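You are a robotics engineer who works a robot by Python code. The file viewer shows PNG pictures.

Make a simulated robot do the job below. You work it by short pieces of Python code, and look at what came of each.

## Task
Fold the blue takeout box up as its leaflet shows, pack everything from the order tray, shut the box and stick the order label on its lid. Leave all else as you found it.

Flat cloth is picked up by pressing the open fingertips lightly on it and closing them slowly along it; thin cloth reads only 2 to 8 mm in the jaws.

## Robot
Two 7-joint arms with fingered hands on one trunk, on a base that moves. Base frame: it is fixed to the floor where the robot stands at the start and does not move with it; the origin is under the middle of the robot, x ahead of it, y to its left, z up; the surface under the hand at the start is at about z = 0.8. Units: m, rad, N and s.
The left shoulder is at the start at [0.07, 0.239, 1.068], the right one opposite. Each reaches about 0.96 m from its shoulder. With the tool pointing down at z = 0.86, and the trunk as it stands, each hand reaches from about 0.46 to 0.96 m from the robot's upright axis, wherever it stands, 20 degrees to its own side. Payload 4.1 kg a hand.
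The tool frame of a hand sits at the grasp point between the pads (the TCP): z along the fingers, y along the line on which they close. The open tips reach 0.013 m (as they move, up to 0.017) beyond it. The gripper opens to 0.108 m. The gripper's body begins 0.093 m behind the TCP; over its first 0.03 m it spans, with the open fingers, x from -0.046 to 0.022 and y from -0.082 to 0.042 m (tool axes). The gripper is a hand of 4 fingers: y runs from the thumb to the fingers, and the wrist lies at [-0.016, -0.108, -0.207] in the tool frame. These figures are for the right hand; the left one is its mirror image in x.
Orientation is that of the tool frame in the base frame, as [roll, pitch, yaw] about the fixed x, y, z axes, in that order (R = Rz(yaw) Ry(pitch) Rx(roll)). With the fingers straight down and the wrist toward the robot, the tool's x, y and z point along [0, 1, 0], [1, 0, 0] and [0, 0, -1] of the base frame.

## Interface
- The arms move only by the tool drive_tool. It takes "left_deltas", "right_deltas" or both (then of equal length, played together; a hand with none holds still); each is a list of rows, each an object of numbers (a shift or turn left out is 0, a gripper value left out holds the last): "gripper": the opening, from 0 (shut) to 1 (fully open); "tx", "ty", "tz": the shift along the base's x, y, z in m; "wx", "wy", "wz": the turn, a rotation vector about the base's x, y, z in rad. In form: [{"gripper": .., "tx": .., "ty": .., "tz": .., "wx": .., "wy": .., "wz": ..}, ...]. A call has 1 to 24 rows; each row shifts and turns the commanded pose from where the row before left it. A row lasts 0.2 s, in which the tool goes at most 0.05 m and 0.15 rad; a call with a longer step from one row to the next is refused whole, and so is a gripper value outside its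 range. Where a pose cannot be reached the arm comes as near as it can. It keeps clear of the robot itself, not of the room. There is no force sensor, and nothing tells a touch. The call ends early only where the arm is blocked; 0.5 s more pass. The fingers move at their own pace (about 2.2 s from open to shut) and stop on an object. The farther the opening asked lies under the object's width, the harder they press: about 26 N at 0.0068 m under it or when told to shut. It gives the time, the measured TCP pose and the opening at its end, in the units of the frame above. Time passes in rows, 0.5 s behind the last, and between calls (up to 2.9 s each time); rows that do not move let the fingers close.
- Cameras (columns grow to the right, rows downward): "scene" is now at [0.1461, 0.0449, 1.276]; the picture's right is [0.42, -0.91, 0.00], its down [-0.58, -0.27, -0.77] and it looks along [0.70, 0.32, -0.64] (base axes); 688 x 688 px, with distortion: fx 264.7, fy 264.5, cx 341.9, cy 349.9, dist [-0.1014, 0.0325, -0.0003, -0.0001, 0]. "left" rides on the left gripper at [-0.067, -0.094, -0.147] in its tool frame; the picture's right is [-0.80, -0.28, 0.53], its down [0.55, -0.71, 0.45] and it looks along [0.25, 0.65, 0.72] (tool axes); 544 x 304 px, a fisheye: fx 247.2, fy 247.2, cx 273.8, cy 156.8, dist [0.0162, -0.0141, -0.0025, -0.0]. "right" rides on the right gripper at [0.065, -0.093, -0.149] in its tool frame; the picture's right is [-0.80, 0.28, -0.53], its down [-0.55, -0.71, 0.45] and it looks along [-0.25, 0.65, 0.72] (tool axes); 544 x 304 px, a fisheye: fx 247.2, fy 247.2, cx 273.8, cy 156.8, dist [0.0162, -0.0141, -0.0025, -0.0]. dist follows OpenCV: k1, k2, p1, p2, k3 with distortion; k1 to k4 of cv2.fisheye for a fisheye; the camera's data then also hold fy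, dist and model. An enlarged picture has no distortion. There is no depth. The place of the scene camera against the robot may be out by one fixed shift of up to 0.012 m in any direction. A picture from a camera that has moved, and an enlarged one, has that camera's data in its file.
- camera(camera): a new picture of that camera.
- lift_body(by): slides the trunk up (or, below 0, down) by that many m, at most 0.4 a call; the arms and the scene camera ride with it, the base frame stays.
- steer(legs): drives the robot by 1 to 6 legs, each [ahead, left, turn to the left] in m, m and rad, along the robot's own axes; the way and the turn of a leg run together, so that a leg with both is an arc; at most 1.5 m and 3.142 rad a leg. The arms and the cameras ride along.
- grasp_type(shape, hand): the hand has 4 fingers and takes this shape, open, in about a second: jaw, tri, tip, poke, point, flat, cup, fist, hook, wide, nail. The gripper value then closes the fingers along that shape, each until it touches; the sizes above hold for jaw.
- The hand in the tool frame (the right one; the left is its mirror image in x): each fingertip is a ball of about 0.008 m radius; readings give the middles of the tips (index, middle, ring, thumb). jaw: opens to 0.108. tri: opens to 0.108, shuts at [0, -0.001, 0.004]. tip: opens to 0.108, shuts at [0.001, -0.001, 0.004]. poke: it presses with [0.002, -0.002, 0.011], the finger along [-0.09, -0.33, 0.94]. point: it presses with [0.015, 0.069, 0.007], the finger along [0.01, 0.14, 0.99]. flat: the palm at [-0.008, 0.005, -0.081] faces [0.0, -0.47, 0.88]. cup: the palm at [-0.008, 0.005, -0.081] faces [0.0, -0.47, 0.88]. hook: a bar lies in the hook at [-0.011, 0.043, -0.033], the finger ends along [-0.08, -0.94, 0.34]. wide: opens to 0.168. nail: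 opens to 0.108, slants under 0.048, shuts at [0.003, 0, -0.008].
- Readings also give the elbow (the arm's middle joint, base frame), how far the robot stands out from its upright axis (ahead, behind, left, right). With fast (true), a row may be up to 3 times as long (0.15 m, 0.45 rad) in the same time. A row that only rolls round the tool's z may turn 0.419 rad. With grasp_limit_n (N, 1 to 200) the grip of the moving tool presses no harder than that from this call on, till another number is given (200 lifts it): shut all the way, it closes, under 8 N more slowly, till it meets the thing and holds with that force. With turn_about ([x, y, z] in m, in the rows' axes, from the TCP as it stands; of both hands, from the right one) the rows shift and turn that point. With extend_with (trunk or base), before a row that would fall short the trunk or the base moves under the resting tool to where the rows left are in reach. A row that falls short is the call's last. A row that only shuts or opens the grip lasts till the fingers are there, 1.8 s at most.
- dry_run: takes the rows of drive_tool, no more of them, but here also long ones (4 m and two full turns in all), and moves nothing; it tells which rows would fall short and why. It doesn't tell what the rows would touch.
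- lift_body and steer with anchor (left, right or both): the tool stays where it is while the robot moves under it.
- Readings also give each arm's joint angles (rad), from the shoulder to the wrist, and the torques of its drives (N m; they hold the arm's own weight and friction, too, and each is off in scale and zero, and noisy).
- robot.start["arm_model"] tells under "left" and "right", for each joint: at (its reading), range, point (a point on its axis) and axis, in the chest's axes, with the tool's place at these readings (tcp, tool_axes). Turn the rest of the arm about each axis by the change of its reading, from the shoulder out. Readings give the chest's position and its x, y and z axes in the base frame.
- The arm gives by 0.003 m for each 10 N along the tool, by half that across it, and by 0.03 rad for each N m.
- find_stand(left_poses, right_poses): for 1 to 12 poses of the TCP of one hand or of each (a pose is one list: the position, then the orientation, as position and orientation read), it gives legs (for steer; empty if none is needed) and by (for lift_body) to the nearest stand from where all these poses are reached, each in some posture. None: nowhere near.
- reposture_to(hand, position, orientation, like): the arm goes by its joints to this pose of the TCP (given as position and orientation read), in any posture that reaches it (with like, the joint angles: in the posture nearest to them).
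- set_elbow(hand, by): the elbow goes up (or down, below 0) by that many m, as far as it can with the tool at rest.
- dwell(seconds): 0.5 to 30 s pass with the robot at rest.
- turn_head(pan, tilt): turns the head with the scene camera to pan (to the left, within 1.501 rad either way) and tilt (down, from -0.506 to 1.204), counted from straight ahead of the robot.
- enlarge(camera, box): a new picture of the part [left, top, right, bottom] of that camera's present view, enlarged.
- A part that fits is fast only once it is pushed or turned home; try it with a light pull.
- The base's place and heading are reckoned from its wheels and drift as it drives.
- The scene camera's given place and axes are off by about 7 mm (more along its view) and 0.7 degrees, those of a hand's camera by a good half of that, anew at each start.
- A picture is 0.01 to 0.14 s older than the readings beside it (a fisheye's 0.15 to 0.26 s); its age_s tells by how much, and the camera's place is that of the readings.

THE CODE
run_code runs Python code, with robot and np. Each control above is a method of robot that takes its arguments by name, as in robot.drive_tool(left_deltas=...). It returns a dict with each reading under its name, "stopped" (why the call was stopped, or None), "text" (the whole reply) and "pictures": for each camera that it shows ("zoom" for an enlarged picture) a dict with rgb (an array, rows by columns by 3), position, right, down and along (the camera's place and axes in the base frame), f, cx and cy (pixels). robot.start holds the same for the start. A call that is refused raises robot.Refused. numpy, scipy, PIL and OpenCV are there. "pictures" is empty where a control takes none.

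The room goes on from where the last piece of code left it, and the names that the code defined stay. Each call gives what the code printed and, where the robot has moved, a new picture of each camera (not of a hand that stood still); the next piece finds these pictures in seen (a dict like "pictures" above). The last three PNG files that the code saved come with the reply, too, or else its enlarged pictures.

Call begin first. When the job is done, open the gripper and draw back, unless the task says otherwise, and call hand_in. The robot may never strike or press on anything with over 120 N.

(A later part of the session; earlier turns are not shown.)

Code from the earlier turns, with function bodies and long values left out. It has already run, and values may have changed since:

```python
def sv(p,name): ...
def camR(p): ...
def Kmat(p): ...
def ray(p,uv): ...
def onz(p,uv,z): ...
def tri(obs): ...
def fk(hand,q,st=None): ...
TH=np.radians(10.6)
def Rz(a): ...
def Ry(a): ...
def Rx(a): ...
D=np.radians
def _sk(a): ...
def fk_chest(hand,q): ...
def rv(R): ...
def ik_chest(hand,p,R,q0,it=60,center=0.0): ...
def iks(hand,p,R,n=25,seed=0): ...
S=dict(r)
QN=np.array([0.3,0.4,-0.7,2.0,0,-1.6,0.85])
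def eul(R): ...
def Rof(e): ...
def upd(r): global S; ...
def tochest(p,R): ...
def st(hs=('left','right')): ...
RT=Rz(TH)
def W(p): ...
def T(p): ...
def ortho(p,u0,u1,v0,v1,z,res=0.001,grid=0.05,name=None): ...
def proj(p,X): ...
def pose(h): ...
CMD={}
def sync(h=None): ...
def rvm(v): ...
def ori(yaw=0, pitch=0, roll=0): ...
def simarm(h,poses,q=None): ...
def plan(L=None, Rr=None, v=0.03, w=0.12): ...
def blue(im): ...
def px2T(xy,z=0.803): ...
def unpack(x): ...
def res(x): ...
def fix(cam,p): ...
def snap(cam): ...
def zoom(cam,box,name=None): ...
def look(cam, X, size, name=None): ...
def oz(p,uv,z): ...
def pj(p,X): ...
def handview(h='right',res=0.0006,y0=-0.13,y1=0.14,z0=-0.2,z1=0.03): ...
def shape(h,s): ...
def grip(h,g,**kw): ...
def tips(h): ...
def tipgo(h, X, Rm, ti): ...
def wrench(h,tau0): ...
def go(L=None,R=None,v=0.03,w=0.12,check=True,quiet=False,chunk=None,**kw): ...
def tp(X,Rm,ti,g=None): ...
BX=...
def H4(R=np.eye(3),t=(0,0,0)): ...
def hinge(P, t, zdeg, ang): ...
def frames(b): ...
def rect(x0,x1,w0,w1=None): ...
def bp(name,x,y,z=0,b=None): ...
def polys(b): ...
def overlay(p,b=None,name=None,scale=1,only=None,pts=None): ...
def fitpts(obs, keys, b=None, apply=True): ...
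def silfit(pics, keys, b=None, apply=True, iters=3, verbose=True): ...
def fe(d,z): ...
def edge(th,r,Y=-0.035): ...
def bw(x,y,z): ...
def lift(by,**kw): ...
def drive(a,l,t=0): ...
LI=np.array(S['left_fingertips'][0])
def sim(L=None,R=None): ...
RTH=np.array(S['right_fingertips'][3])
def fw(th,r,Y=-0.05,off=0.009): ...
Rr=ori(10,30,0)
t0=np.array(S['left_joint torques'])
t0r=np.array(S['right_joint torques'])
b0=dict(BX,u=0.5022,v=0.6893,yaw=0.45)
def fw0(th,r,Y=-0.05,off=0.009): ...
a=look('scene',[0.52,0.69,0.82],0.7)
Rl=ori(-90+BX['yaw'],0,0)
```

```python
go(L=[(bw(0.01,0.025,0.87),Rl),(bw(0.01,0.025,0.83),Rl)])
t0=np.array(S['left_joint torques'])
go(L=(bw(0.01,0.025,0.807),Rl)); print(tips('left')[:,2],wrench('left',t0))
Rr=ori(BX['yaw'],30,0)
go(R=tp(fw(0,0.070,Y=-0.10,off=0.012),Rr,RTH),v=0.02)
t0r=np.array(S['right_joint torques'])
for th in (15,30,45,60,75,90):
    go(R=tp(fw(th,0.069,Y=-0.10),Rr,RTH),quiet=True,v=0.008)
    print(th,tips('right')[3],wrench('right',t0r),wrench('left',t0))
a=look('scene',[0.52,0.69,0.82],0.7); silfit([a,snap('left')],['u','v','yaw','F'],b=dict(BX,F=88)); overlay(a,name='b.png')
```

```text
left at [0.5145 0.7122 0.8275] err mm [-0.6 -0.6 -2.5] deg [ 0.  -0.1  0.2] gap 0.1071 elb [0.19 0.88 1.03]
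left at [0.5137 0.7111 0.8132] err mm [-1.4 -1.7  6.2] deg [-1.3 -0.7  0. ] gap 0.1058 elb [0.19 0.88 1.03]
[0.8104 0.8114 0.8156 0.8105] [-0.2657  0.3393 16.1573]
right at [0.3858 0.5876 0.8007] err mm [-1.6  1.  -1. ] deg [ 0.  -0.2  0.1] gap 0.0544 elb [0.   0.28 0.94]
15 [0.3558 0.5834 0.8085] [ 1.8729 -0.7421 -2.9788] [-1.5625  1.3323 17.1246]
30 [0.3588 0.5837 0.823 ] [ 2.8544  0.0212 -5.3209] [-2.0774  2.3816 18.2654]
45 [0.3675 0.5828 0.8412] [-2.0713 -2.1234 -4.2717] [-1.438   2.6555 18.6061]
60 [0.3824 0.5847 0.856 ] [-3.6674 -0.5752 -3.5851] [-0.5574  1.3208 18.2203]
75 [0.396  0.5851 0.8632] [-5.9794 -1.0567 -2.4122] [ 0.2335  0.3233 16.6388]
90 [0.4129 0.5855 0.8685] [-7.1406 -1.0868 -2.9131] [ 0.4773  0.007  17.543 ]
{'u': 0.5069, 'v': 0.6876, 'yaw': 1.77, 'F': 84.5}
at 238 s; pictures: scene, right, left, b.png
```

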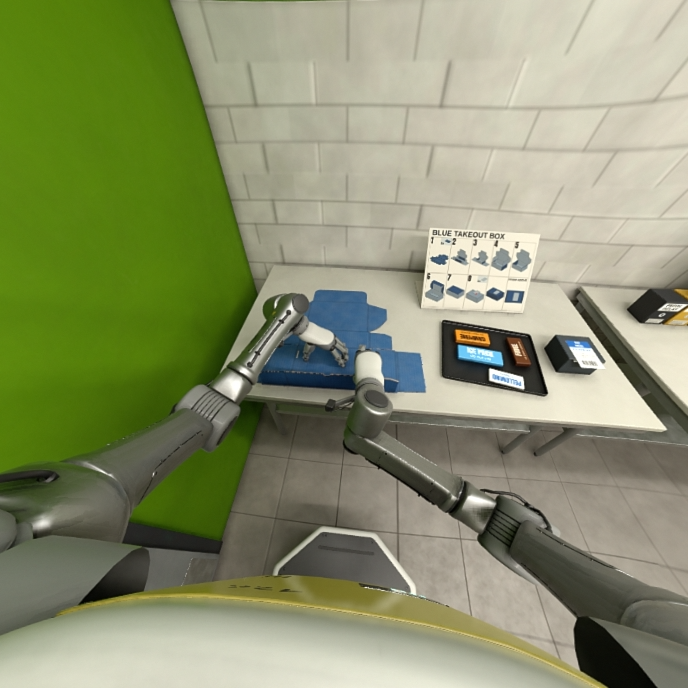

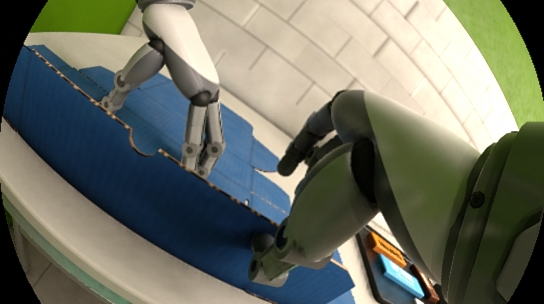

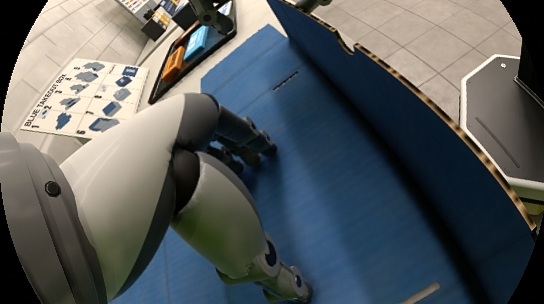

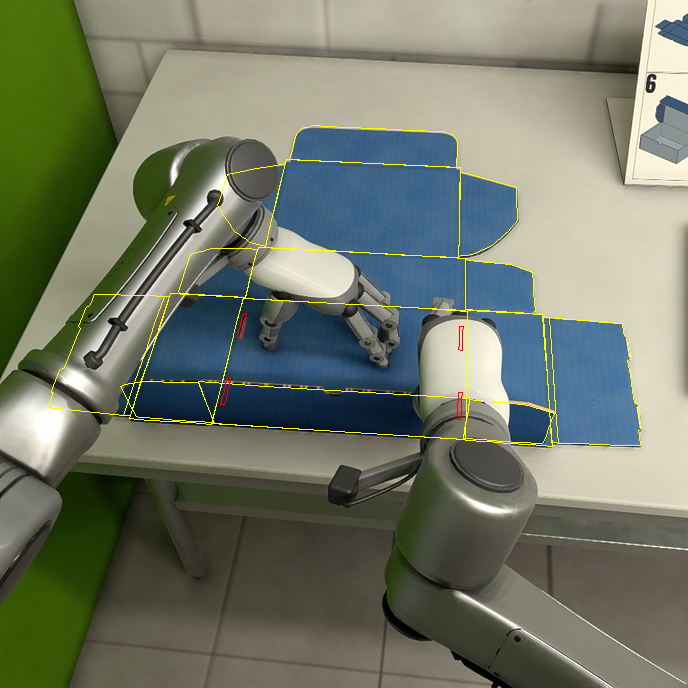

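```python
for th in (100,110,122):
    go(R=tp(fw(th,0.069,Y=-0.10),Rr,RTH),quiet=True,v=0.008)
    print(th,tips('right')[3],wrench('right',t0r),wrench('left',t0))
a=look('scene',[0.52,0.69,0.82],0.7); l=snap('left'); silfit([a,l,snap('right')],['u','v','yaw','F'],b=dict(BX,F=116)); overlay(l,name='a.png',scale=1.5)
go(R=[tp(fw(th,0.069,Y=-0.10),Rr,RTH) for th in (110,95,80,65)],v=0.01)
a=look('scene',[0.52,0.69,0.82],0.7); l=snap('left'); silfit([a,l,snap('right')],['u','v','yaw','F'],b=dict(BX,F=86)); overlay(a,name='b.png'); overlay(l,name='c.png',scale=1.5)
```

```text
100 [0.4294 0.5846 0.8725] [-7.8228 -1.249  -1.1645] [ 0.3966 -0.666  18.3147]
110 [0.4402 0.5858 0.8716] [-8.2807 -2.012   0.4717] [ 0.6173 -0.9007 17.9655]
122 [0.4526 0.5864 0.8649] [-10.8947  -0.8271   1.0182] [ 0.8652 -0.8525 17.7663]
{'u': 0.5057, 'v': 0.6881, 'yaw': 1.77, 'F': 147.5}
right at [0.4195 0.5879 0.8722] err mm [-1.   0.5 -0.3] deg [-0.  -0.3  0.2] gap 0.0539 elb [0.04 0.29 0.95]
{'u': 0.5068, 'v': 0.6881, 'yaw': 1.77, 'F': 87.5}
at 246 s; pictures: scene, right, a.png, b.png, c.png
```

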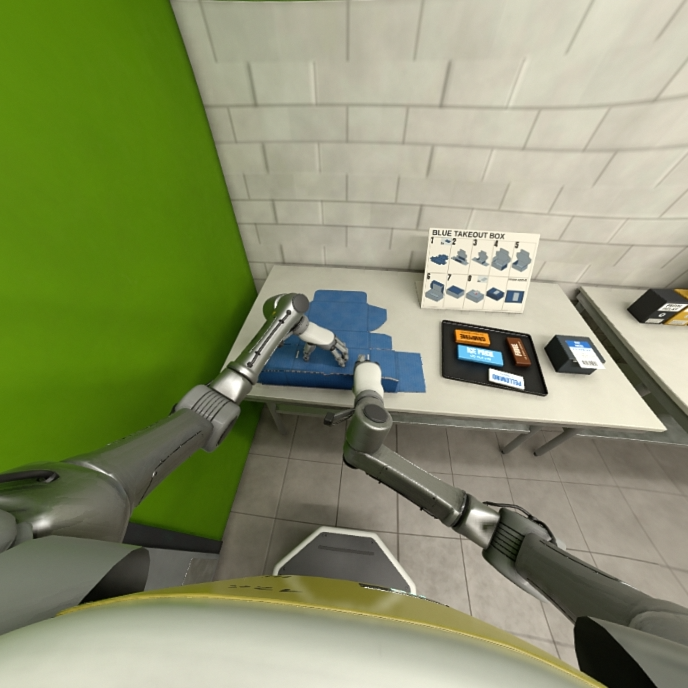

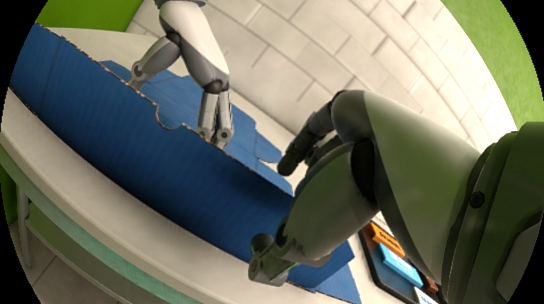

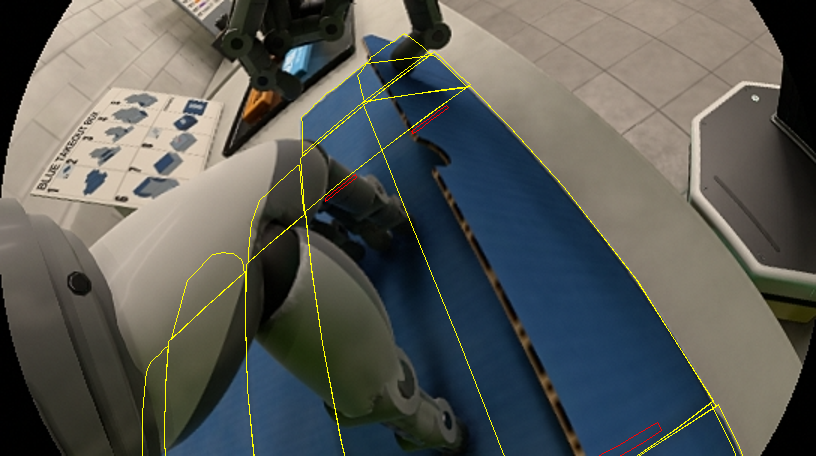

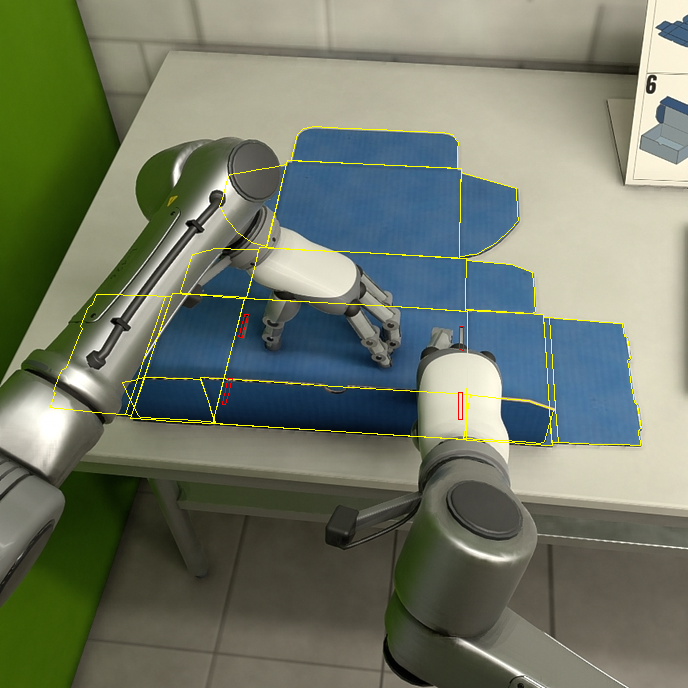

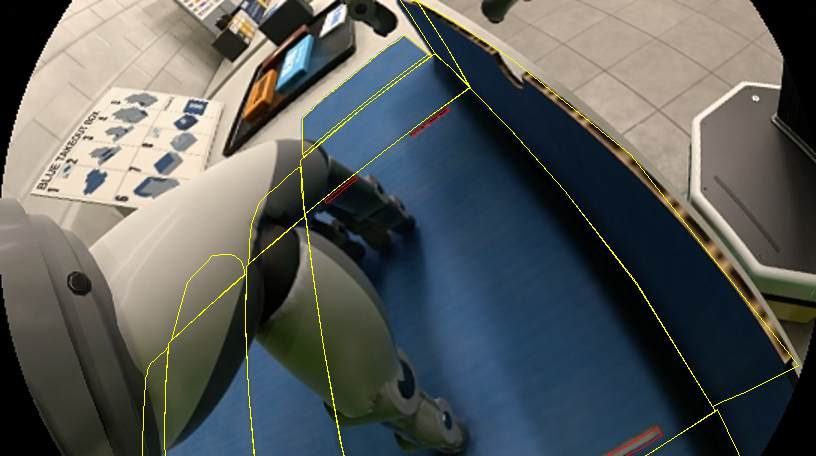

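```python
BX['F']=89
go(R=[(CMD['right'][0]+[-0.005,0,0.07],None),((0.45,0.48,0.97),ori(30,10,0))])
go(L=(CMD['left'][0]+[0,0,0.13],None))
shape('right','flat'); RI=np.array(S['right_fingertips'][0]); print(S['right_fingertips'])
def simstand(u,v,hd,z,seqs):
    global S
    S0=S; S=dict(S); S['chest position']=list(W([u,v,z])); S['chest axes']=Rz(TH+D(hd)).T.tolist()
    for h,seq in seqs:
        q=QN.copy(); q,_,_=ik_chest(h,*tochest(W(seq[0][0]),RT@seq[0][1]),q)
        for p,Rm in [s[:2] for s in seq]:
            q,wr=simarm(h,[(p,Rm)],q); C=np.array(S['chest axes']).T
            print(' ',h,q.round(2),wr['err'],wr['mg'],'elb',T(C@fk_chest(h,q)[2][3]+S['chest position']).round(2))
    S=S0
def bk(th,r,Y=-0.09,off=0.009): return bp('B',r,Y,-off,b=dict(BX,B=th))
seqR=[tp(bw(0.19,-0.23,0.815),ori(80,5,0),RI),tp(bw(0.19,-0.09,0.815),ori(80,5,0),RI),tp(bk(45,0.105),ori(90,5,0),RI),tp(bk(90,0.09),ori(100,5,0),RI),tp(bk(121,0.08),ori(100,5,0),RI)]
seqL=[(bw(-0.084,0.03,0.85),ori(0,0,0)),(bw(-0.07,0.03,0.97),ori(0,-10,0)),tp(bw(0,-0.03,0.81),ori(-75,10,0),LI)]
for stand in [(-0.04,0.59,0,1.22),(-0.05,0.59,12,1.22),(-0.02,0.59,10,1.28)]:
    print(stand); simstand(*stand,[('right',seqR),('left',seqL)])
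```

```text
right at [0.4509 0.4793 0.9708] err mm [ 0.9 -0.7  0.8] deg [ 0.3 -0.2 -0. ] gap 0.0539 elb [0.13 0.14 1.06]
left at [0.5139 0.7152 0.936 ] err mm [-1.1  2.3 -1. ] deg [-0.   0.1  0.2] gap 0.107 elb [0.2  0.9  1.05]
[[0.0111, 0.1009, -0.023], [-0.0119, 0.1124, -0.0176], [-0.0357, 0.0967, -0.0172], [0.012, 0.0501, -0.0253]]
(-0.04, 0.59, 0, 1.22)
  right [ 0.96  0.6  -0.8   0.89  1.75 -1.16 -1.24] 0.0 0.846 elb [0.36 0.2  1.07]
  right [ 0.99  0.47 -0.91  1.02  1.64 -1.01 -0.98] 0.0 0.869 elb [0.37 0.26 1.06]
  right [ 1.06  0.5  -0.88  1.05  1.72 -1.17 -1.08] 0.0 0.834 elb [0.39 0.25 1.09]
  right [ 1.01  0.6  -0.89  1.31  1.75 -1.25 -1.06] 0.0 0.761 elb [0.37 0.21 1.08]
  right [ 0.93  0.67 -0.91  1.51  1.71 -1.18 -0.97] 0.0 0.828 elb [0.35 0.18 1.07]
  left [ 0.2   0.38 -0.77  2.34 -0.09 -1.78  0.87] 0.0 0.175 elb [0.13 0.94 0.87]
  left [ 0.77  0.74 -0.85  2.48  0.74 -1.98  1.44] 0.002 0.03 elb [0.31 1.03 1.04]
  left [ 0.84  1.04 -1.3   1.97  1.4  -0.47 -0.37] 0.0 0.542 elb [0.27 1.11 1.11]
(-0.05, 0.59, 12, 1.22)
  right [ 0.73  0.89 -0.68  1.14  1.79 -1.1  -1.15] 0.0 0.908 elb [0.36 0.17 1.06]
  right [ 0.81  0.76 -0.82  1.27  1.62 -0.96 -0.86] 0.0 1.051 elb [0.39 0.22 1.05]
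  right [ 0.87  0.8  -0.79  1.3   1.73 -1.12 -0.97] 0.0 0.889 elb [0.4  0.22 1.08]
  right [ 0.83  0.88 -0.78  1.51  1.78 -1.19 -1.  ] 0.0 0.819 elb [0.39 0.19 1.08]
  right [ 0.75  0.93 -0.79  1.68  1.73 -1.11 -0.92] 0.0 0.838 elb [0.36 0.16 1.08]
  left [ 0.35  0.25 -0.88  2.18 -0.03 -1.73  0.82] 0.0 0.275 elb [0.11 0.93 0.87]
  left [ 0.87  0.48 -0.91  2.29  0.68 -1.96  1.27] 0.0 0.043 elb [0.26 1.01 1.02]
  left [ 0.92  0.74 -1.23  1.76  1.52 -0.67 -0.55] 0.0 0.75 elb [0.23 1.09 1.07]
(-0.02, 0.59, 10, 1.28)
  right [ 0.71  0.84 -0.79  1.11  1.83 -1.   -1.22] 0.0 1.01 elb [0.38 0.17 1.1 ]
  right [ 0.79  0.71 -0.94  1.24  1.65 -0.84 -0.92] 0.0 1.11 elb [0.4  0.22 1.09]
  right [ 0.84  0.76 -0.91  1.3   1.74 -1.   -1.02] 0.0 1.011 elb [0.41 0.21 1.12]
  right [ 0.81  0.85 -0.92  1.51  1.77 -1.06 -1.04] 0.0 0.949 elb [0.4  0.18 1.13]
  right [ 0.74  0.9  -0.94  1.67  1.71 -0.98 -0.97] 0.0 0.846 elb [0.38 0.16 1.12]
  left [ 0.2   0.31 -0.93  2.15 -0.14 -1.58  0.85] 0.0 0.359 elb [0.09 0.94 0.92]
  left [ 0.64  0.44 -0.92  2.33  0.44 -1.97  1.17] 0.0 0.033 elb [0.24 0.99 1.01]
  left [ 0.86  0.78 -1.35  1.78  1.45 -0.52 -0.55] 0.0 0.738 elb [0.25 1.09 1.12]
at 253 s; pictures: scene, right, left
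```

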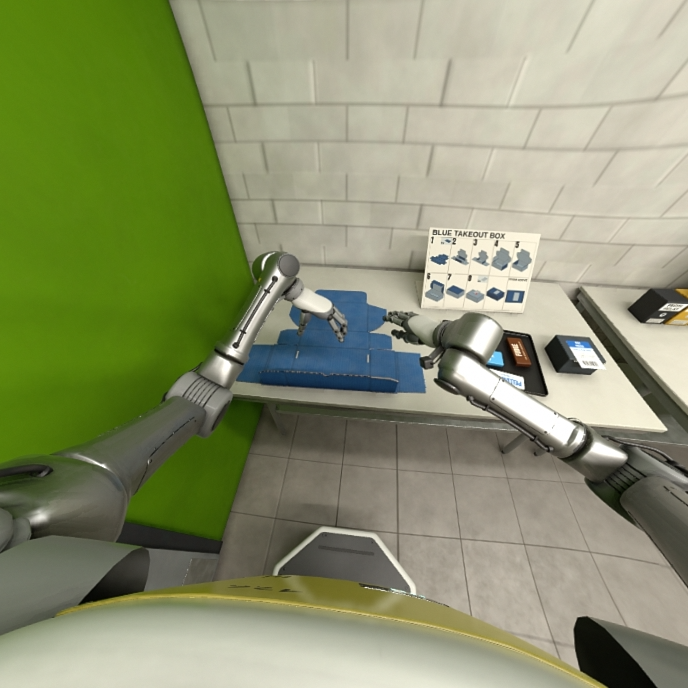

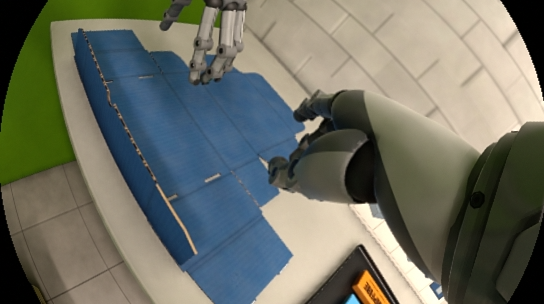

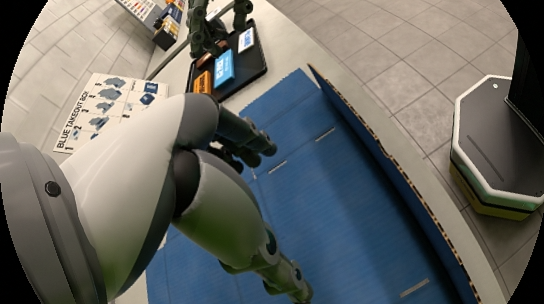

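```python
go(L=((0.47,0.80,1.0),ori(-20,10,0)),R=((0.46,0.42,1.0),ori(50,5,0)))
upd(robot.set_elbow(hand='left',by=-0.04))
drive(0.075,-0.04,0.14); lift(-0.03)
upd(robot.turn_head(pan=0.05,tilt=0.95))
a=look('scene',[0.58,0.69,0.82],0.75); silfit([a,snap('left'),snap('right')],['u','v','yaw']); overlay(a,name='b.png'); st()
```

```text
left at [0.4699 0.8009 0.999 ] err mm [-0.1  0.9 -1. ] deg [ 0.2 -0.1  0.2] gap 0.107 elb [0.08 0.9  0.96]
right at [0.4589 0.4205 0.9988] err mm [-1.1  0.5 -1.2] deg [ 0.3 -0.1 -0.1] gap 0.1036 elb [0.15 0.08 1.15]
base [-0.0755  0.553 ] 7.791945223699425
lift [array([ 0.0005, -0.0002, -0.0007]), array([ 0.0009,  0.0004, -0.0008])] [-0.1728, 0.5296, 1.2814]
{'u': 0.5061, 'v': 0.6853, 'yaw': 1.77}
left p [0.3473 0.9274 0.9687] e [ 2.967 -0.002  1.544] gap 0.107 elb [-0.03  0.85  0.93] q [ 0.35  0.07 -0.01  2.1   0.25 -1.61 -0.1 ]
right p [0.4576 0.5631 0.9683] e [ 3.048 -0.003  2.764] gap 0.1036 elb [0.27 0.14 1.12] q [ 0.66  0.95 -0.78  2.07  1.01 -0.99  0.22]
out [0.719, 0.289, 0.324, 0.592] chest [-0.1724, 0.5296, 1.2813] base [-0.1761, 0.5297, 0.321]
at 261 s; pictures: scene, right, left, b.png
```

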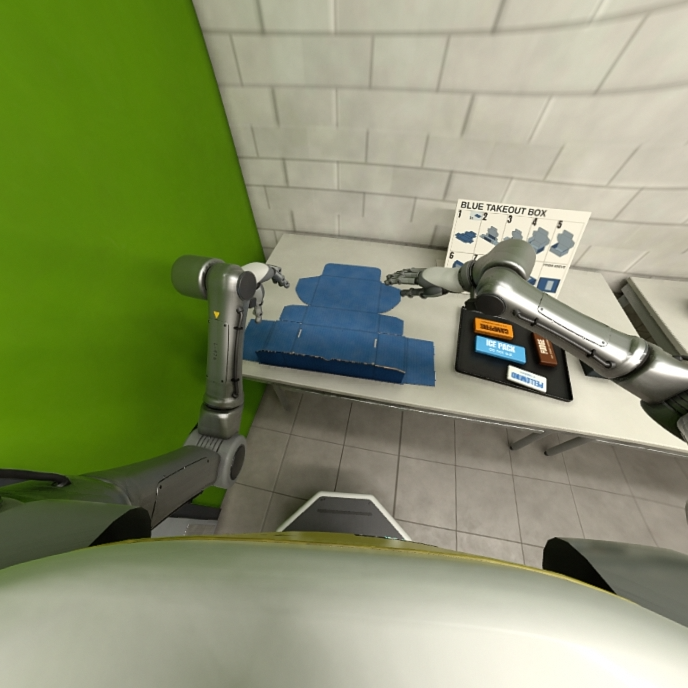

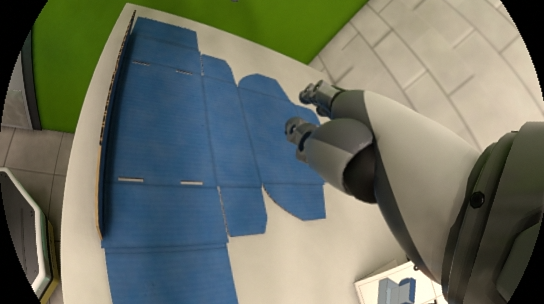

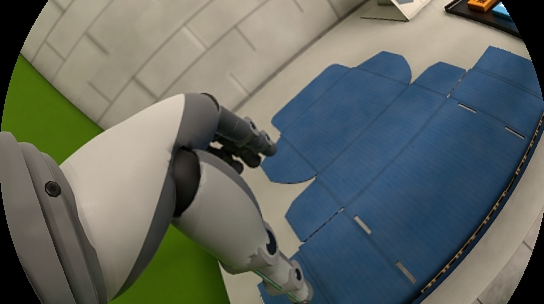

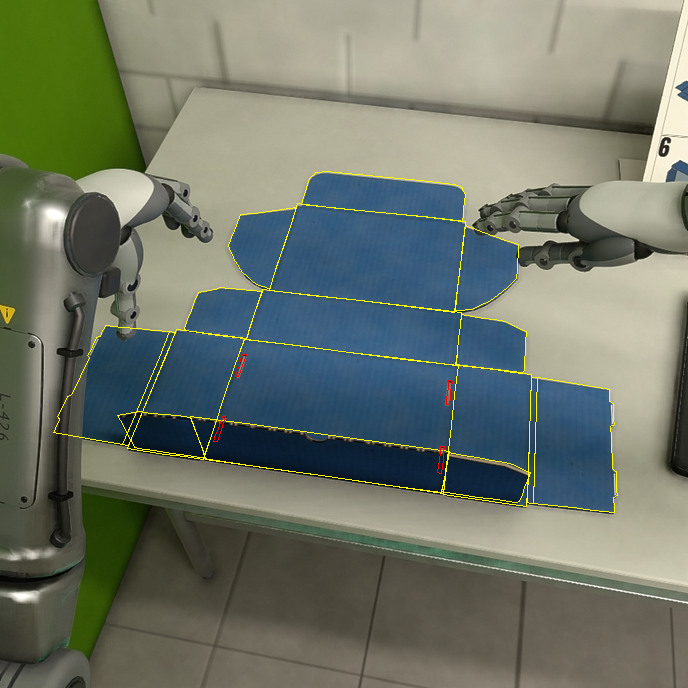

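```python
Rr=ori(80,3,0)
go(R=[tp(bw(0.20,-0.25,0.90),Rr,RI),tp(bw(0.20,-0.25,0.84),Rr,RI)])
Rl=ori(BX['yaw'],8,0)
go(L=[(bw(-0.084,-0.01,0.93),Rl,0.5)])
go(L=[(bw(-0.084,-0.01,0.845),Rl)])
grip('left',0.0,grasp_limit_n=20); upd(robot.dwell(seconds=0.5)); print(S['left_finger_gap'],S['left_fingertips'])
go(L=(bw(-0.075,-0.01,0.945),Rl),v=0.015)
a=look('scene',[0.58,0.66,0.85],0.8,'a.png'); st()
```

```text
right at [0.7079 0.3404 0.81  ] err mm [ 0.5 -1.2 -1.8] deg [-0.1 -0.  -0.1] gap 0.1036 elb [0.38 0.22 1.13]
left at [0.424  0.6712 0.9294] err mm [ 1.5 -1.6 -0.6] deg [ 0.4 -0.2 -0.1] gap 0.0537 elb [0.09 0.87 0.92]
left at [0.4213 0.6733 0.8439] err mm [-1.1  0.6 -1.1] deg [ 0.1  0.1 -0.2] gap 0.0537 elb [0.04 0.89 0.91]
0.0001 [[-0.0103, 0.0013, 0.0039], [0.009, 0.0026, 0.0029], [0.0264, 0.0022, 0.0003], [-0.0018, -0.0112, 0.0028]]
left at [0.4331 0.672  0.9428] err mm [ 1.7 -1.  -2.2] deg [-0.1 -0.  -0.1] gap 0.0001 elb [0.1  0.87 0.93]
left p [0.3021 0.7402 0.9428] e [3.002 0.002 1.785] gap 0.0001 elb [-0.06  0.88  0.93] q [ 0.33  0.22 -0.8   2.21 -0.18 -1.72  0.78]
right p [0.6334 0.4652 0.8096] e [ 3.088 -0.003 -3.136] gap 0.1036 elb [0.33 0.29 1.13] q [ 0.95  0.61 -0.73  0.66  1.74 -1.17 -1.36]
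out [0.826, 0.289, 0.371, 0.489] chest [-0.1709, 0.5302, 1.2789] base [-0.1761, 0.5297, 0.321]
at 274 s; pictures: scene, right, left, a.png
```

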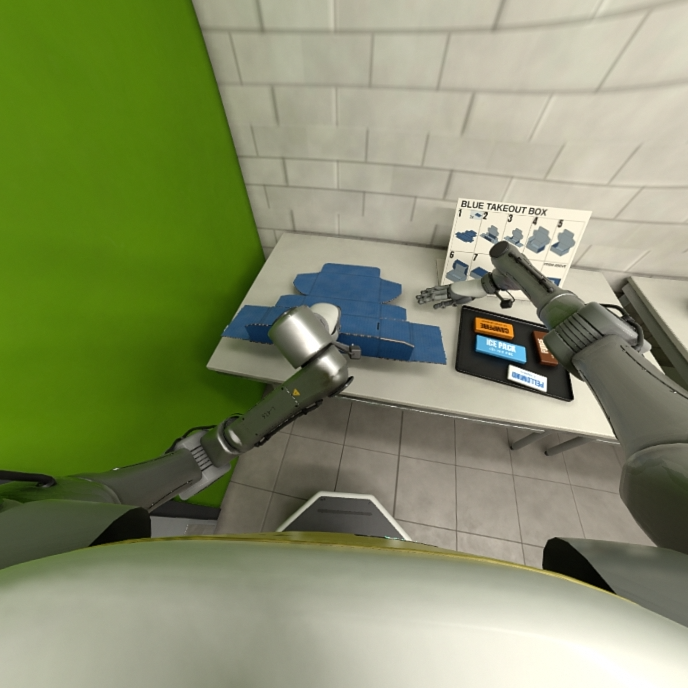

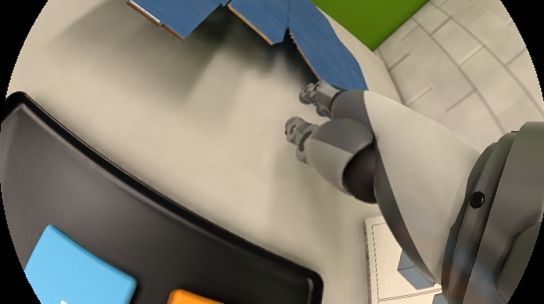

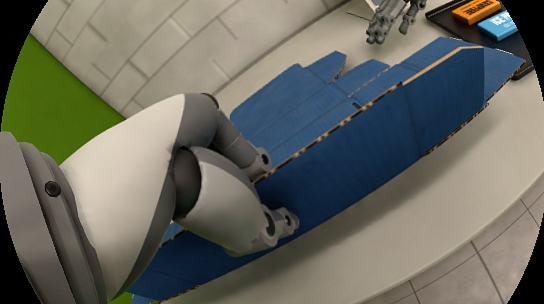

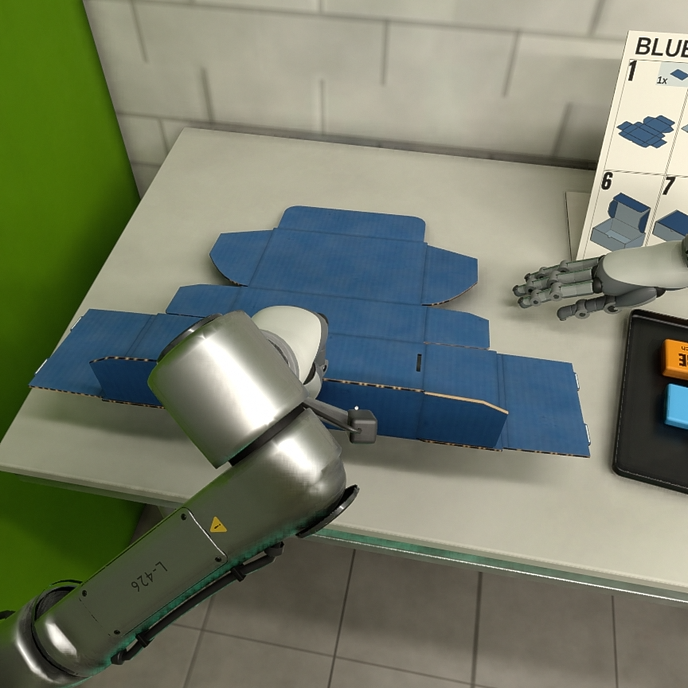

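```python
BFLAT=dict(BX)
r_=snap('right'); l_=snap('left')
silfit([a,r_,l_],['u','v','z','yaw','ry','rx','B','LID','F'],b=dict(BX,u=0.50,z=0.885,ry=13,B=2,LID=2))
overlay(a,name='a.png'); overlay(r_,name='b.png',scale=1.5)
for k in ('BR','DR','LID'): print(k,polys(BX)[k])
print(tips('right'))
```

```text
{'u': 0.514, 'v': 0.6883, 'z': 0.878, 'yaw': 1.5, 'ry': 13.42, 'rx': -0.87, 'B': 1.4, 'LID': 2.0, 'F': 140.9}
BR [[0.6013 0.5661 0.8599]
 [0.6036 0.4911 0.861 ]
 [0.6066 0.4882 0.8605]
 [0.6652 0.4897 0.848 ]
 [0.6762 0.515  0.8451]
 [0.6776 0.5681 0.8437]]
DR [[0.6822 0.5767 0.8426]
 [0.6887 0.5569 0.8418]
 [0.7051 0.5373 0.8393]
 [0.7313 0.518  0.8351]
 [0.7513 0.5066 0.8318]
 [0.8124 0.5082 0.821 ]
 [0.8358 0.5809 0.8154]]
LID [[0.6803 0.5767 0.8429]
 [0.8447 0.5811 0.8139]
 [0.8378 0.813  0.8104]
 [0.6734 0.8085 0.8395]]
[[0.7136 0.4435 0.8421]
 [0.7401 0.4506 0.836 ]
 [0.7617 0.4368 0.8416]
 [0.7034 0.3939 0.8428]]
at 274 s; pictures: a.png, b.png
```

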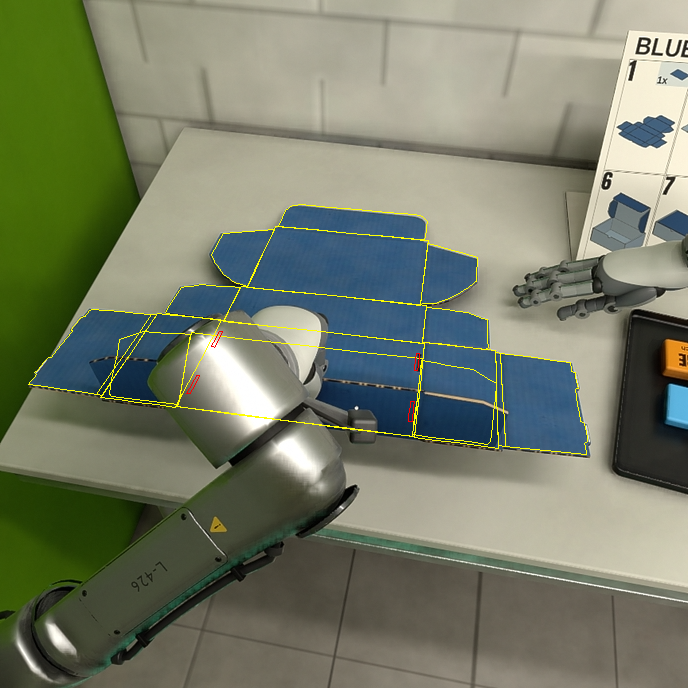

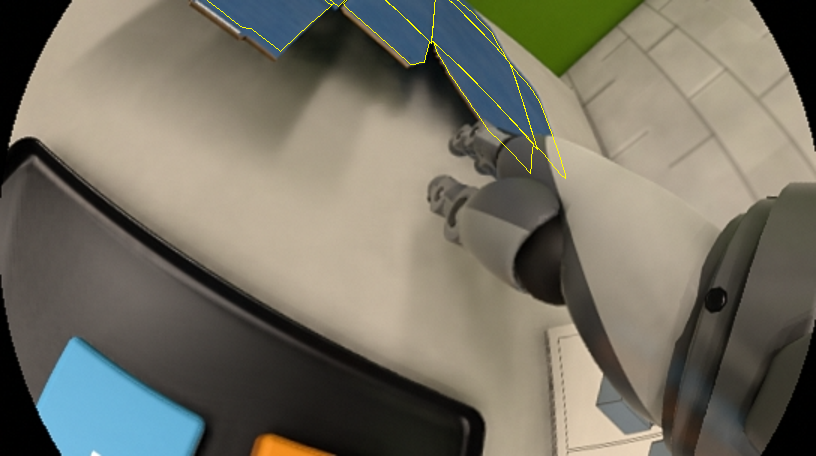

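```python
BX['F']=89
go(L=(CMD['left'][0]+[0.012,0,0.06],None),v=0.015)
Rr=ori(85,5,0)
go(R=tp([0.70,0.45,0.82],Rr,RI)); print(tips('right'))
go(R=tp([0.70,0.54,0.82],Rr,RI),v=0.015)
a=look('scene',[0.58,0.66,0.85],0.8);r_=snap('right')
silfit([a,r_],['u','v','z','yaw','ry','rx','B','LID'],b=dict(BX,u=0.53,z=0.925,ry=20))
overlay(a,name='a.png'); overlay(r_,name='b.png',scale=1.5)
```

```text
left at [0.4454 0.673  1.0045] err mm [ 1.9 -0.  -0.5] deg [-0.1  0.1 -0.2] gap 0.0001 elb [0.16 0.87 0.95]
Traceback (most recent call last):
  File "code46", line 5, in <module>
    go(R=tp([0.70,0.45,0.82],Rr,RI)); print(tips('right'))
    ~~^^^^^^^^^^^^^^^^^^^^^^^^^^^^^^
  File "code23", line 9, in go
    raise Exception('check failed %s %s q=%s'%(k,wr,q.round(2)))
Exception: check failed right {'err': 0.008, 'maxv': 0.297, 'minz': 0.947, 'mg': 0.16, 'dq': 0.472} q=[ 1.07  0.43 -0.5   0.2   1.6  -1.29 -1.71]
at 275 s; pictures: scene, left
```

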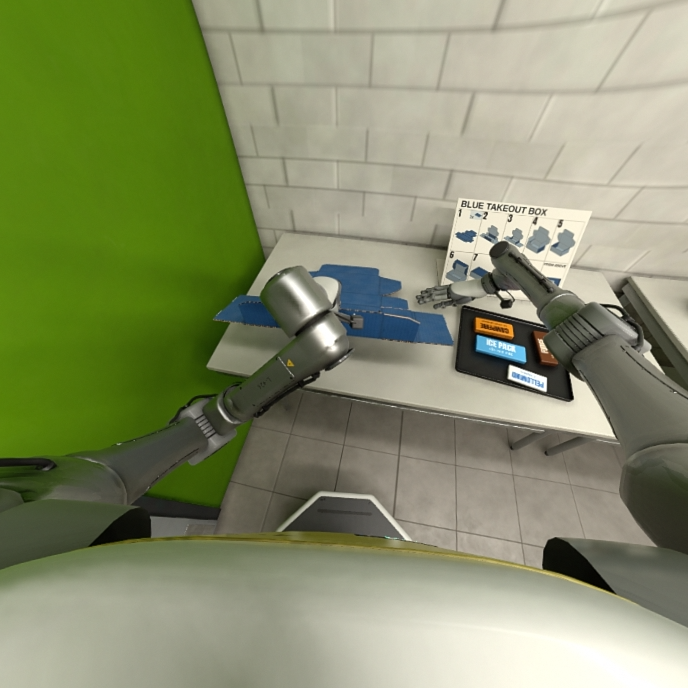

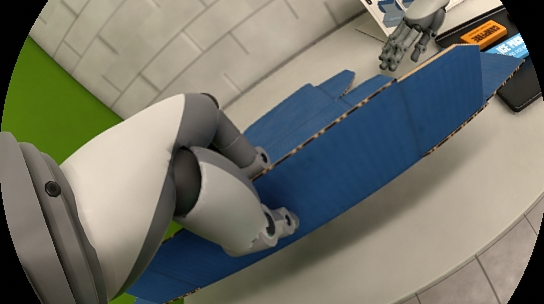

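```python
lift(-0.05,anchor='both'); st()
Rr=ori(82,5,0)
go(R=tp([0.69,0.45,0.82],Rr,RI)); print(tips('right'))
go(R=tp([0.69,0.54,0.82],Rr,RI),v=0.015)
a=look('scene',[0.58,0.66,0.85],0.8);r_=snap('right')
silfit([a,r_],['u','v','z','yaw','ry','rx','B','LID'],b=dict(BX,u=0.53,z=0.925,ry=20))
overlay(a,name='a.png'); overlay(r_,name='b.png',scale=1.5)
```

```text
lift [array([ 0.0017, -0.0004, -0.0004]), array([-0.0007, -0.002 , -0.0007])] [-0.1719, 0.5304, 1.2278]
left p [0.3138 0.743  1.0046] e [3.003 0.002 1.784] gap 0.0001 elb [0.04 0.92 0.95] q [ 0.66  0.31 -0.78  2.34  0.1  -2.02  0.97]
right p [0.6321 0.4638 0.8111] e [ 3.088 -0.003 -3.136] gap 0.1036 elb [0.32 0.24 1.09] q [ 0.93  0.73 -0.75  0.91  1.75 -1.18 -1.19]
out [0.825, 0.289, 0.387, 0.508] chest [-0.1719, 0.5304, 1.2278] base [-0.1761, 0.5297, 0.321]
right at [0.6875 0.349  0.7864] err mm [ 0.2 -1.9 -1.9] deg [ 0.  -0.  -0.2] gap 0.1036 elb [0.35 0.17 1.07]
[[0.6889 0.4508 0.8223]
 [0.7151 0.459  0.8167]
 [0.7372 0.4458 0.822 ]
 [0.6805 0.4008 0.8213]]
right at [0.687  0.4401 0.7862] err mm [-0.3 -0.8 -2.1] deg [-0.1  0.  -0.2] gap 0.1036 elb [0.36 0.21 1.07]
{'u': 0.5256, 'v': 0.6927, 'z': 0.925, 'yaw': 3.15, 'ry': 21.05, 'rx': -0.87, 'B': 1.4, 'LID': 2.0}
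at 281 s; pictures: scene, right, a.png, b.png
```

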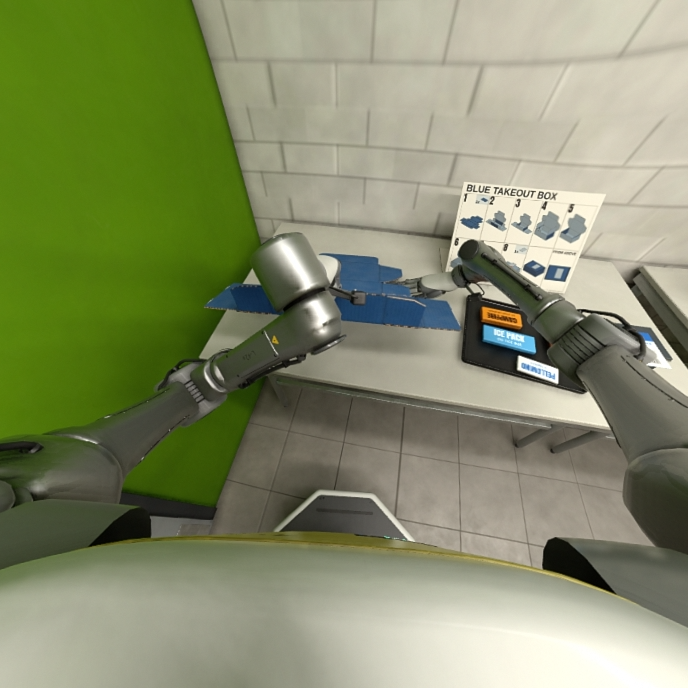

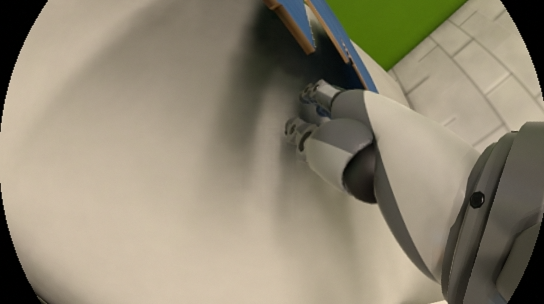

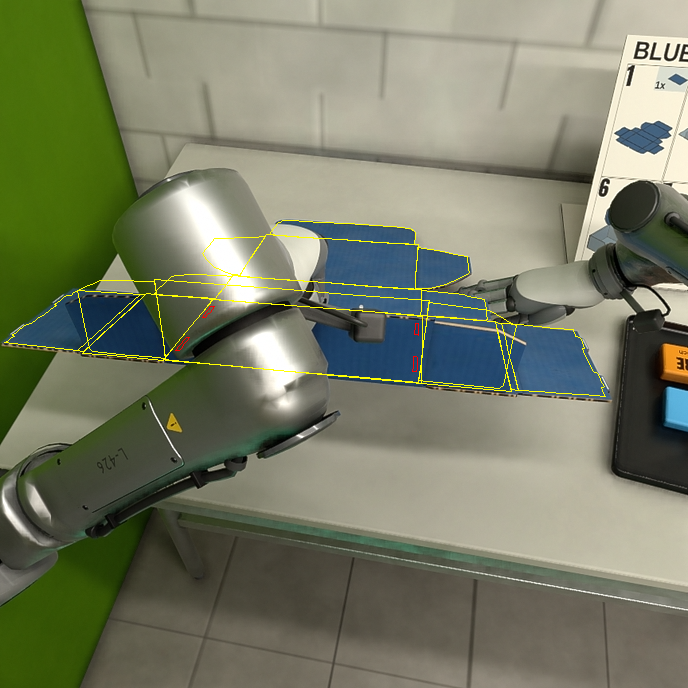

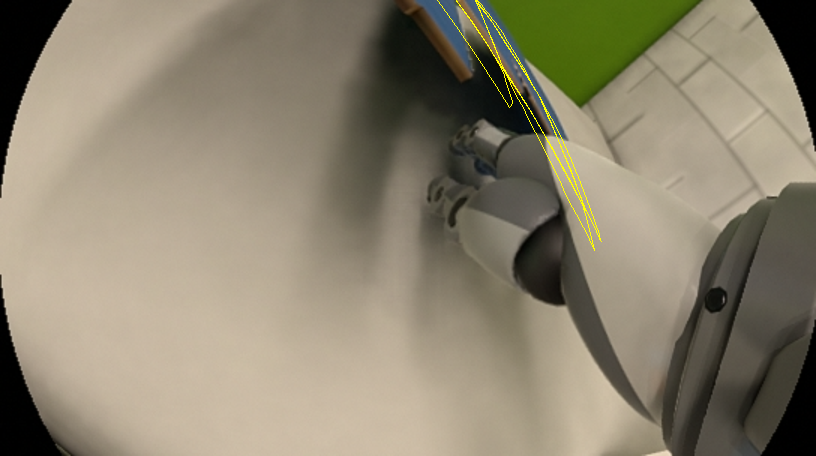

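```python
go(R=tp([0.69,0.60,0.82],Rr,RI),v=0.015)
go(L=[([0.432,0.673,0.945],None),([0.424,0.673,0.87],None),([0.424,0.673,0.847],None)],v=0.015)
a=look('scene',[0.58,0.66,0.85],0.8);r_=snap('right');l_=snap('left')
silfit([a,r_,l_],['u','v','z','yaw','ry','rx','B','LID','DR'],b=dict(BFLAT,z=0.815,ry=-10,B=3))
overlay(a,name='a.png')
```

```text
right at [0.6862 0.501  0.787 ] err mm [-1.1  0.1 -1.3] deg [ 0.  -0.  -0.2] gap 0.1036 elb [0.37 0.24 1.06]
left at [0.4251 0.6736 0.8478] err mm [1.1 0.6 0.8] deg [ 0.1 -0.1  0.1] gap 0.0001 elb [0.11 0.94 0.9 ]
{'u': 0.5125, 'v': 0.6908, 'z': 0.8246, 'yaw': 3.87, 'ry': -12.1, 'rx': -1.92, 'B': 3.0, 'LID': 0.0, 'DR': 19.6}
at 287 s; pictures: scene, right, left, a.png
```

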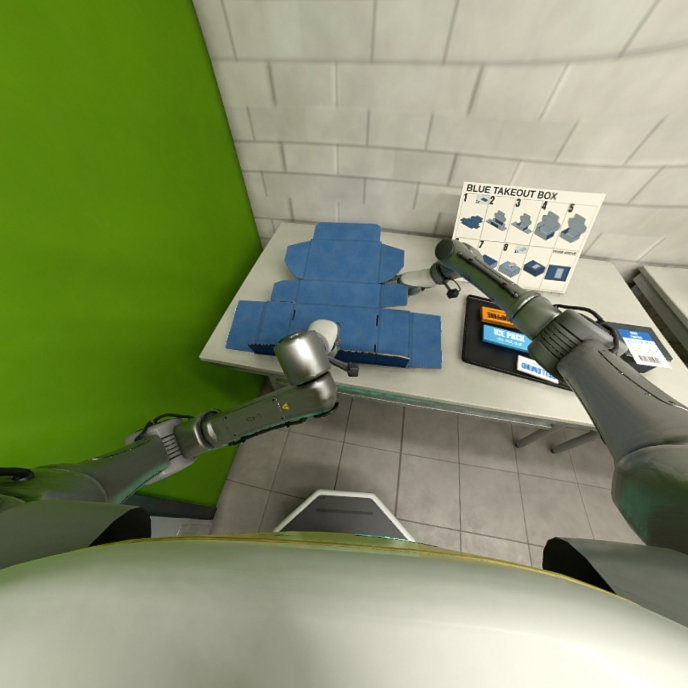

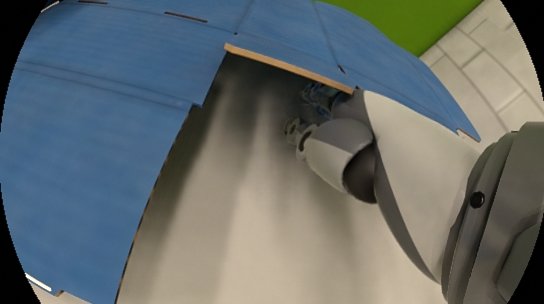

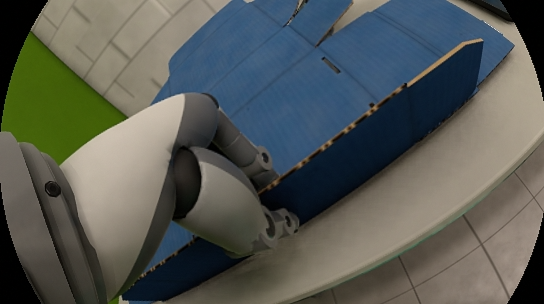

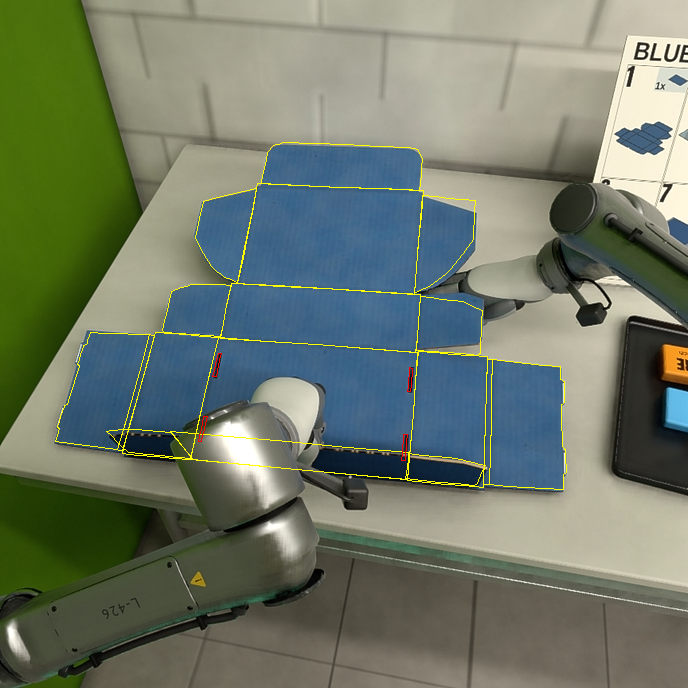

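```python
grip('left',0.45,grasp_limit_n=200)
go(L=([0.42,0.70,0.95],None))
shape('left','point'); LI=np.array(S['left_fingertips'][0])
Rr=ori(88,24,0)
go(R=tp([0.695,0.615,0.865],Rr,RI),v=0.01,w=0.06); print(tips('right'))
Rl=ori(-68,5,0)
go(L=tp([0.52,0.665,0.92],Rl,LI)); st()
a=look('scene',[0.58,0.66,0.85],0.8);r_=snap('right');l_=snap('left')
silfit([a,r_,l_],['u','v','z','yaw','ry','rx','B','LID','DR'],b=dict(BX,DR=5))
overlay(a,name='a.png')
```

```text
left at [0.4233 0.7006 0.9513] err mm [3.3 0.6 1.3] deg [-0.2 -0.1 -0.1] gap 0.0478 elb [0.16 0.94 0.93]
right at [0.7052 0.5314 0.8001] err mm [ 2.  -0.4 -2.8] deg [ 0.2  0.2 -0.2] gap 0.0001 elb [0.4  0.34 1.09]
[[0.6962 0.6152 0.8661]
 [0.7203 0.6254 0.86  ]
 [0.7437 0.6151 0.8662]
 [0.6925 0.568  0.8497]]
left at [0.5108 0.7347 0.9131] err mm [ 3.  -0.4 -0.2] deg [-0.  -0.1  0. ] gap 0.0 elb [0.19 1.05 1.04]
left p [0.3669 0.8161 0.9131] e [ 3.053 -0.001  0.569] gap 0.0 elb [-0.    1.07  1.04] q [ 0.73  0.76 -0.7   1.93  1.32 -1.16 -0.32]
right p [0.5947 0.6527 0.7992] e [ 2.723 -0.004 -2.996] gap 0.0001 elb [0.33 0.41 1.09] q [ 1.09  0.3  -0.24  0.33  1.61 -1.31 -1.64]
out [0.832, 0.289, 0.538, 0.364] chest [-0.1725, 0.532, 1.2286] base [-0.1761, 0.5297, 0.321]
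{'u': 0.5061, 'v': 0.7263, 'z': 0.8306, 'yaw': 8.19, 'ry': -8.41, 'rx': -4.17, 'B': 2.4, 'LID': -1.5, 'DR': 6.1}
at 297 s; pictures: scene, right, left, a.png
```

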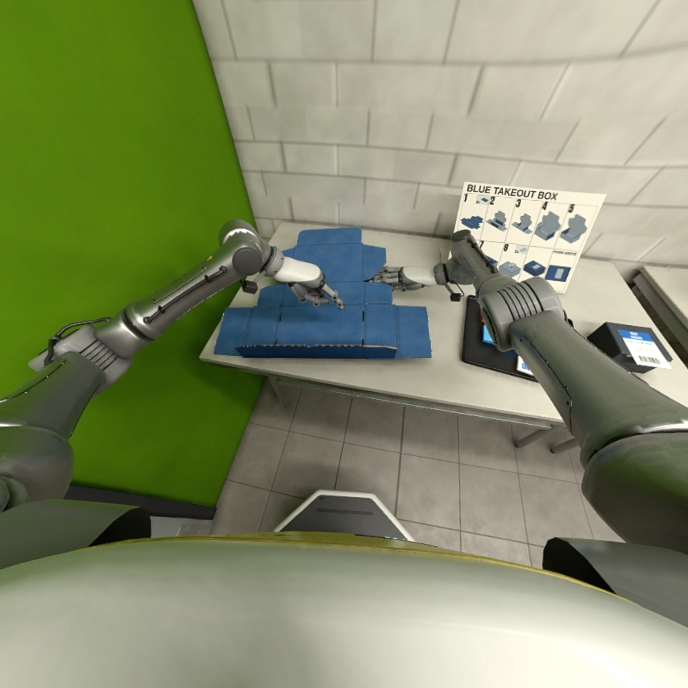

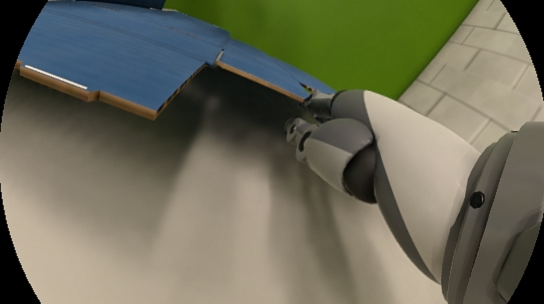

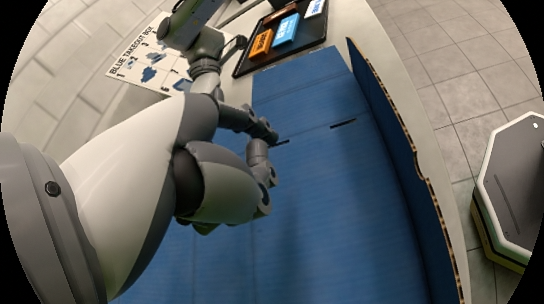

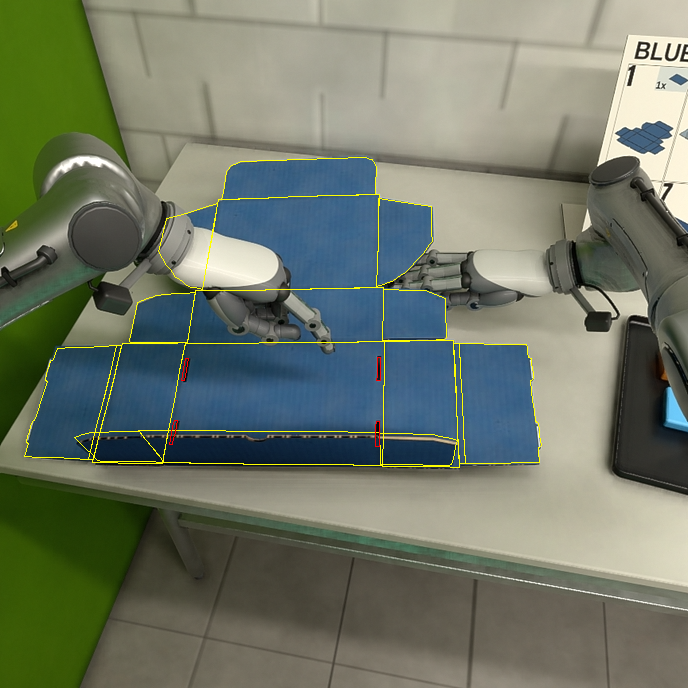

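```python
upd(robot.set_elbow(hand='left',by=-0.05)); st(['left'])
Rl=ori(-62,5,0)
X=bp('base',0.005,-0.025); print(X)
go(L=tp([X[0],X[1],0.86],Rl,LI),R=tp([0.693,0.62,0.853],Rr,RI))
t0=np.array(S['left_joint torques']);t0r=np.array(S['right_joint torques'])
go(L=tp([X[0],X[1],0.80],Rl,LI),v=0.01); print(tips('left')[0],wrench('left',t0),wrench('right',t0r))
a=look('scene',[0.58,0.68,0.85],0.8);r_=snap('right');l_=snap('left')
silfit([a,r_,l_],['u','v','yaw','B','LID','DR'],b=dict(BX,z=0.801,rx=0,ry=0,B=24,LID=0))
BX.update(z=0.801,rx=0,ry=0)
overlay(a,name='a.png')
def inframe(n,X): return (np.linalg.inv(frames(BX)[n])@np.c_[np.atleast_2d(X),np.ones(len(np.atleast_2d(X)))].T).T[:,:3]
print(inframe('B',tips('right')))
```

```text
left p [0.3673 0.8159 0.913 ] e [ 3.051 -0.001  0.57 ] gap 0.0 elb [-0.    1.03  1.  ] q [ 0.64  0.61 -0.51  1.92  1.23 -1.35 -0.38]
out [0.831, 0.289, 0.5, 0.364] chest [-0.1724, 0.5317, 1.2287] base [-0.1761, 0.5297, 0.321]
[0.5143 0.7023 0.8331]
!! ['right hand out of reach, approached as far as the arm can: row 2 (row 2: the arm is stretched; short by 0.005 m and 0.0 rad)']
Traceback (most recent call last):
  File "code50", line 5, in <module>
    go(L=tp([X[0],X[1],0.86],Rl,LI),R=tp([0.693,0.62,0.853],Rr,RI))
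    ~~^^^^^^^^^^^^^^^^^^^^^^^^^^^^^^^^^^^^^^^^^^^^^^^^^^^^^^^^^^^^^
  File "code23", line 24, in go
    print('!!',short); [sync(k) for k in out]; raise Exception('stopped: '+str(r.get('stopped')))
                                               ^^^^^^^^^^^^^^^^^^^^^^^^^^^^^^^^^^^^^^^^^^^^^^^^^^
Exception: stopped: None
at 299 s; pictures: scene, left
```

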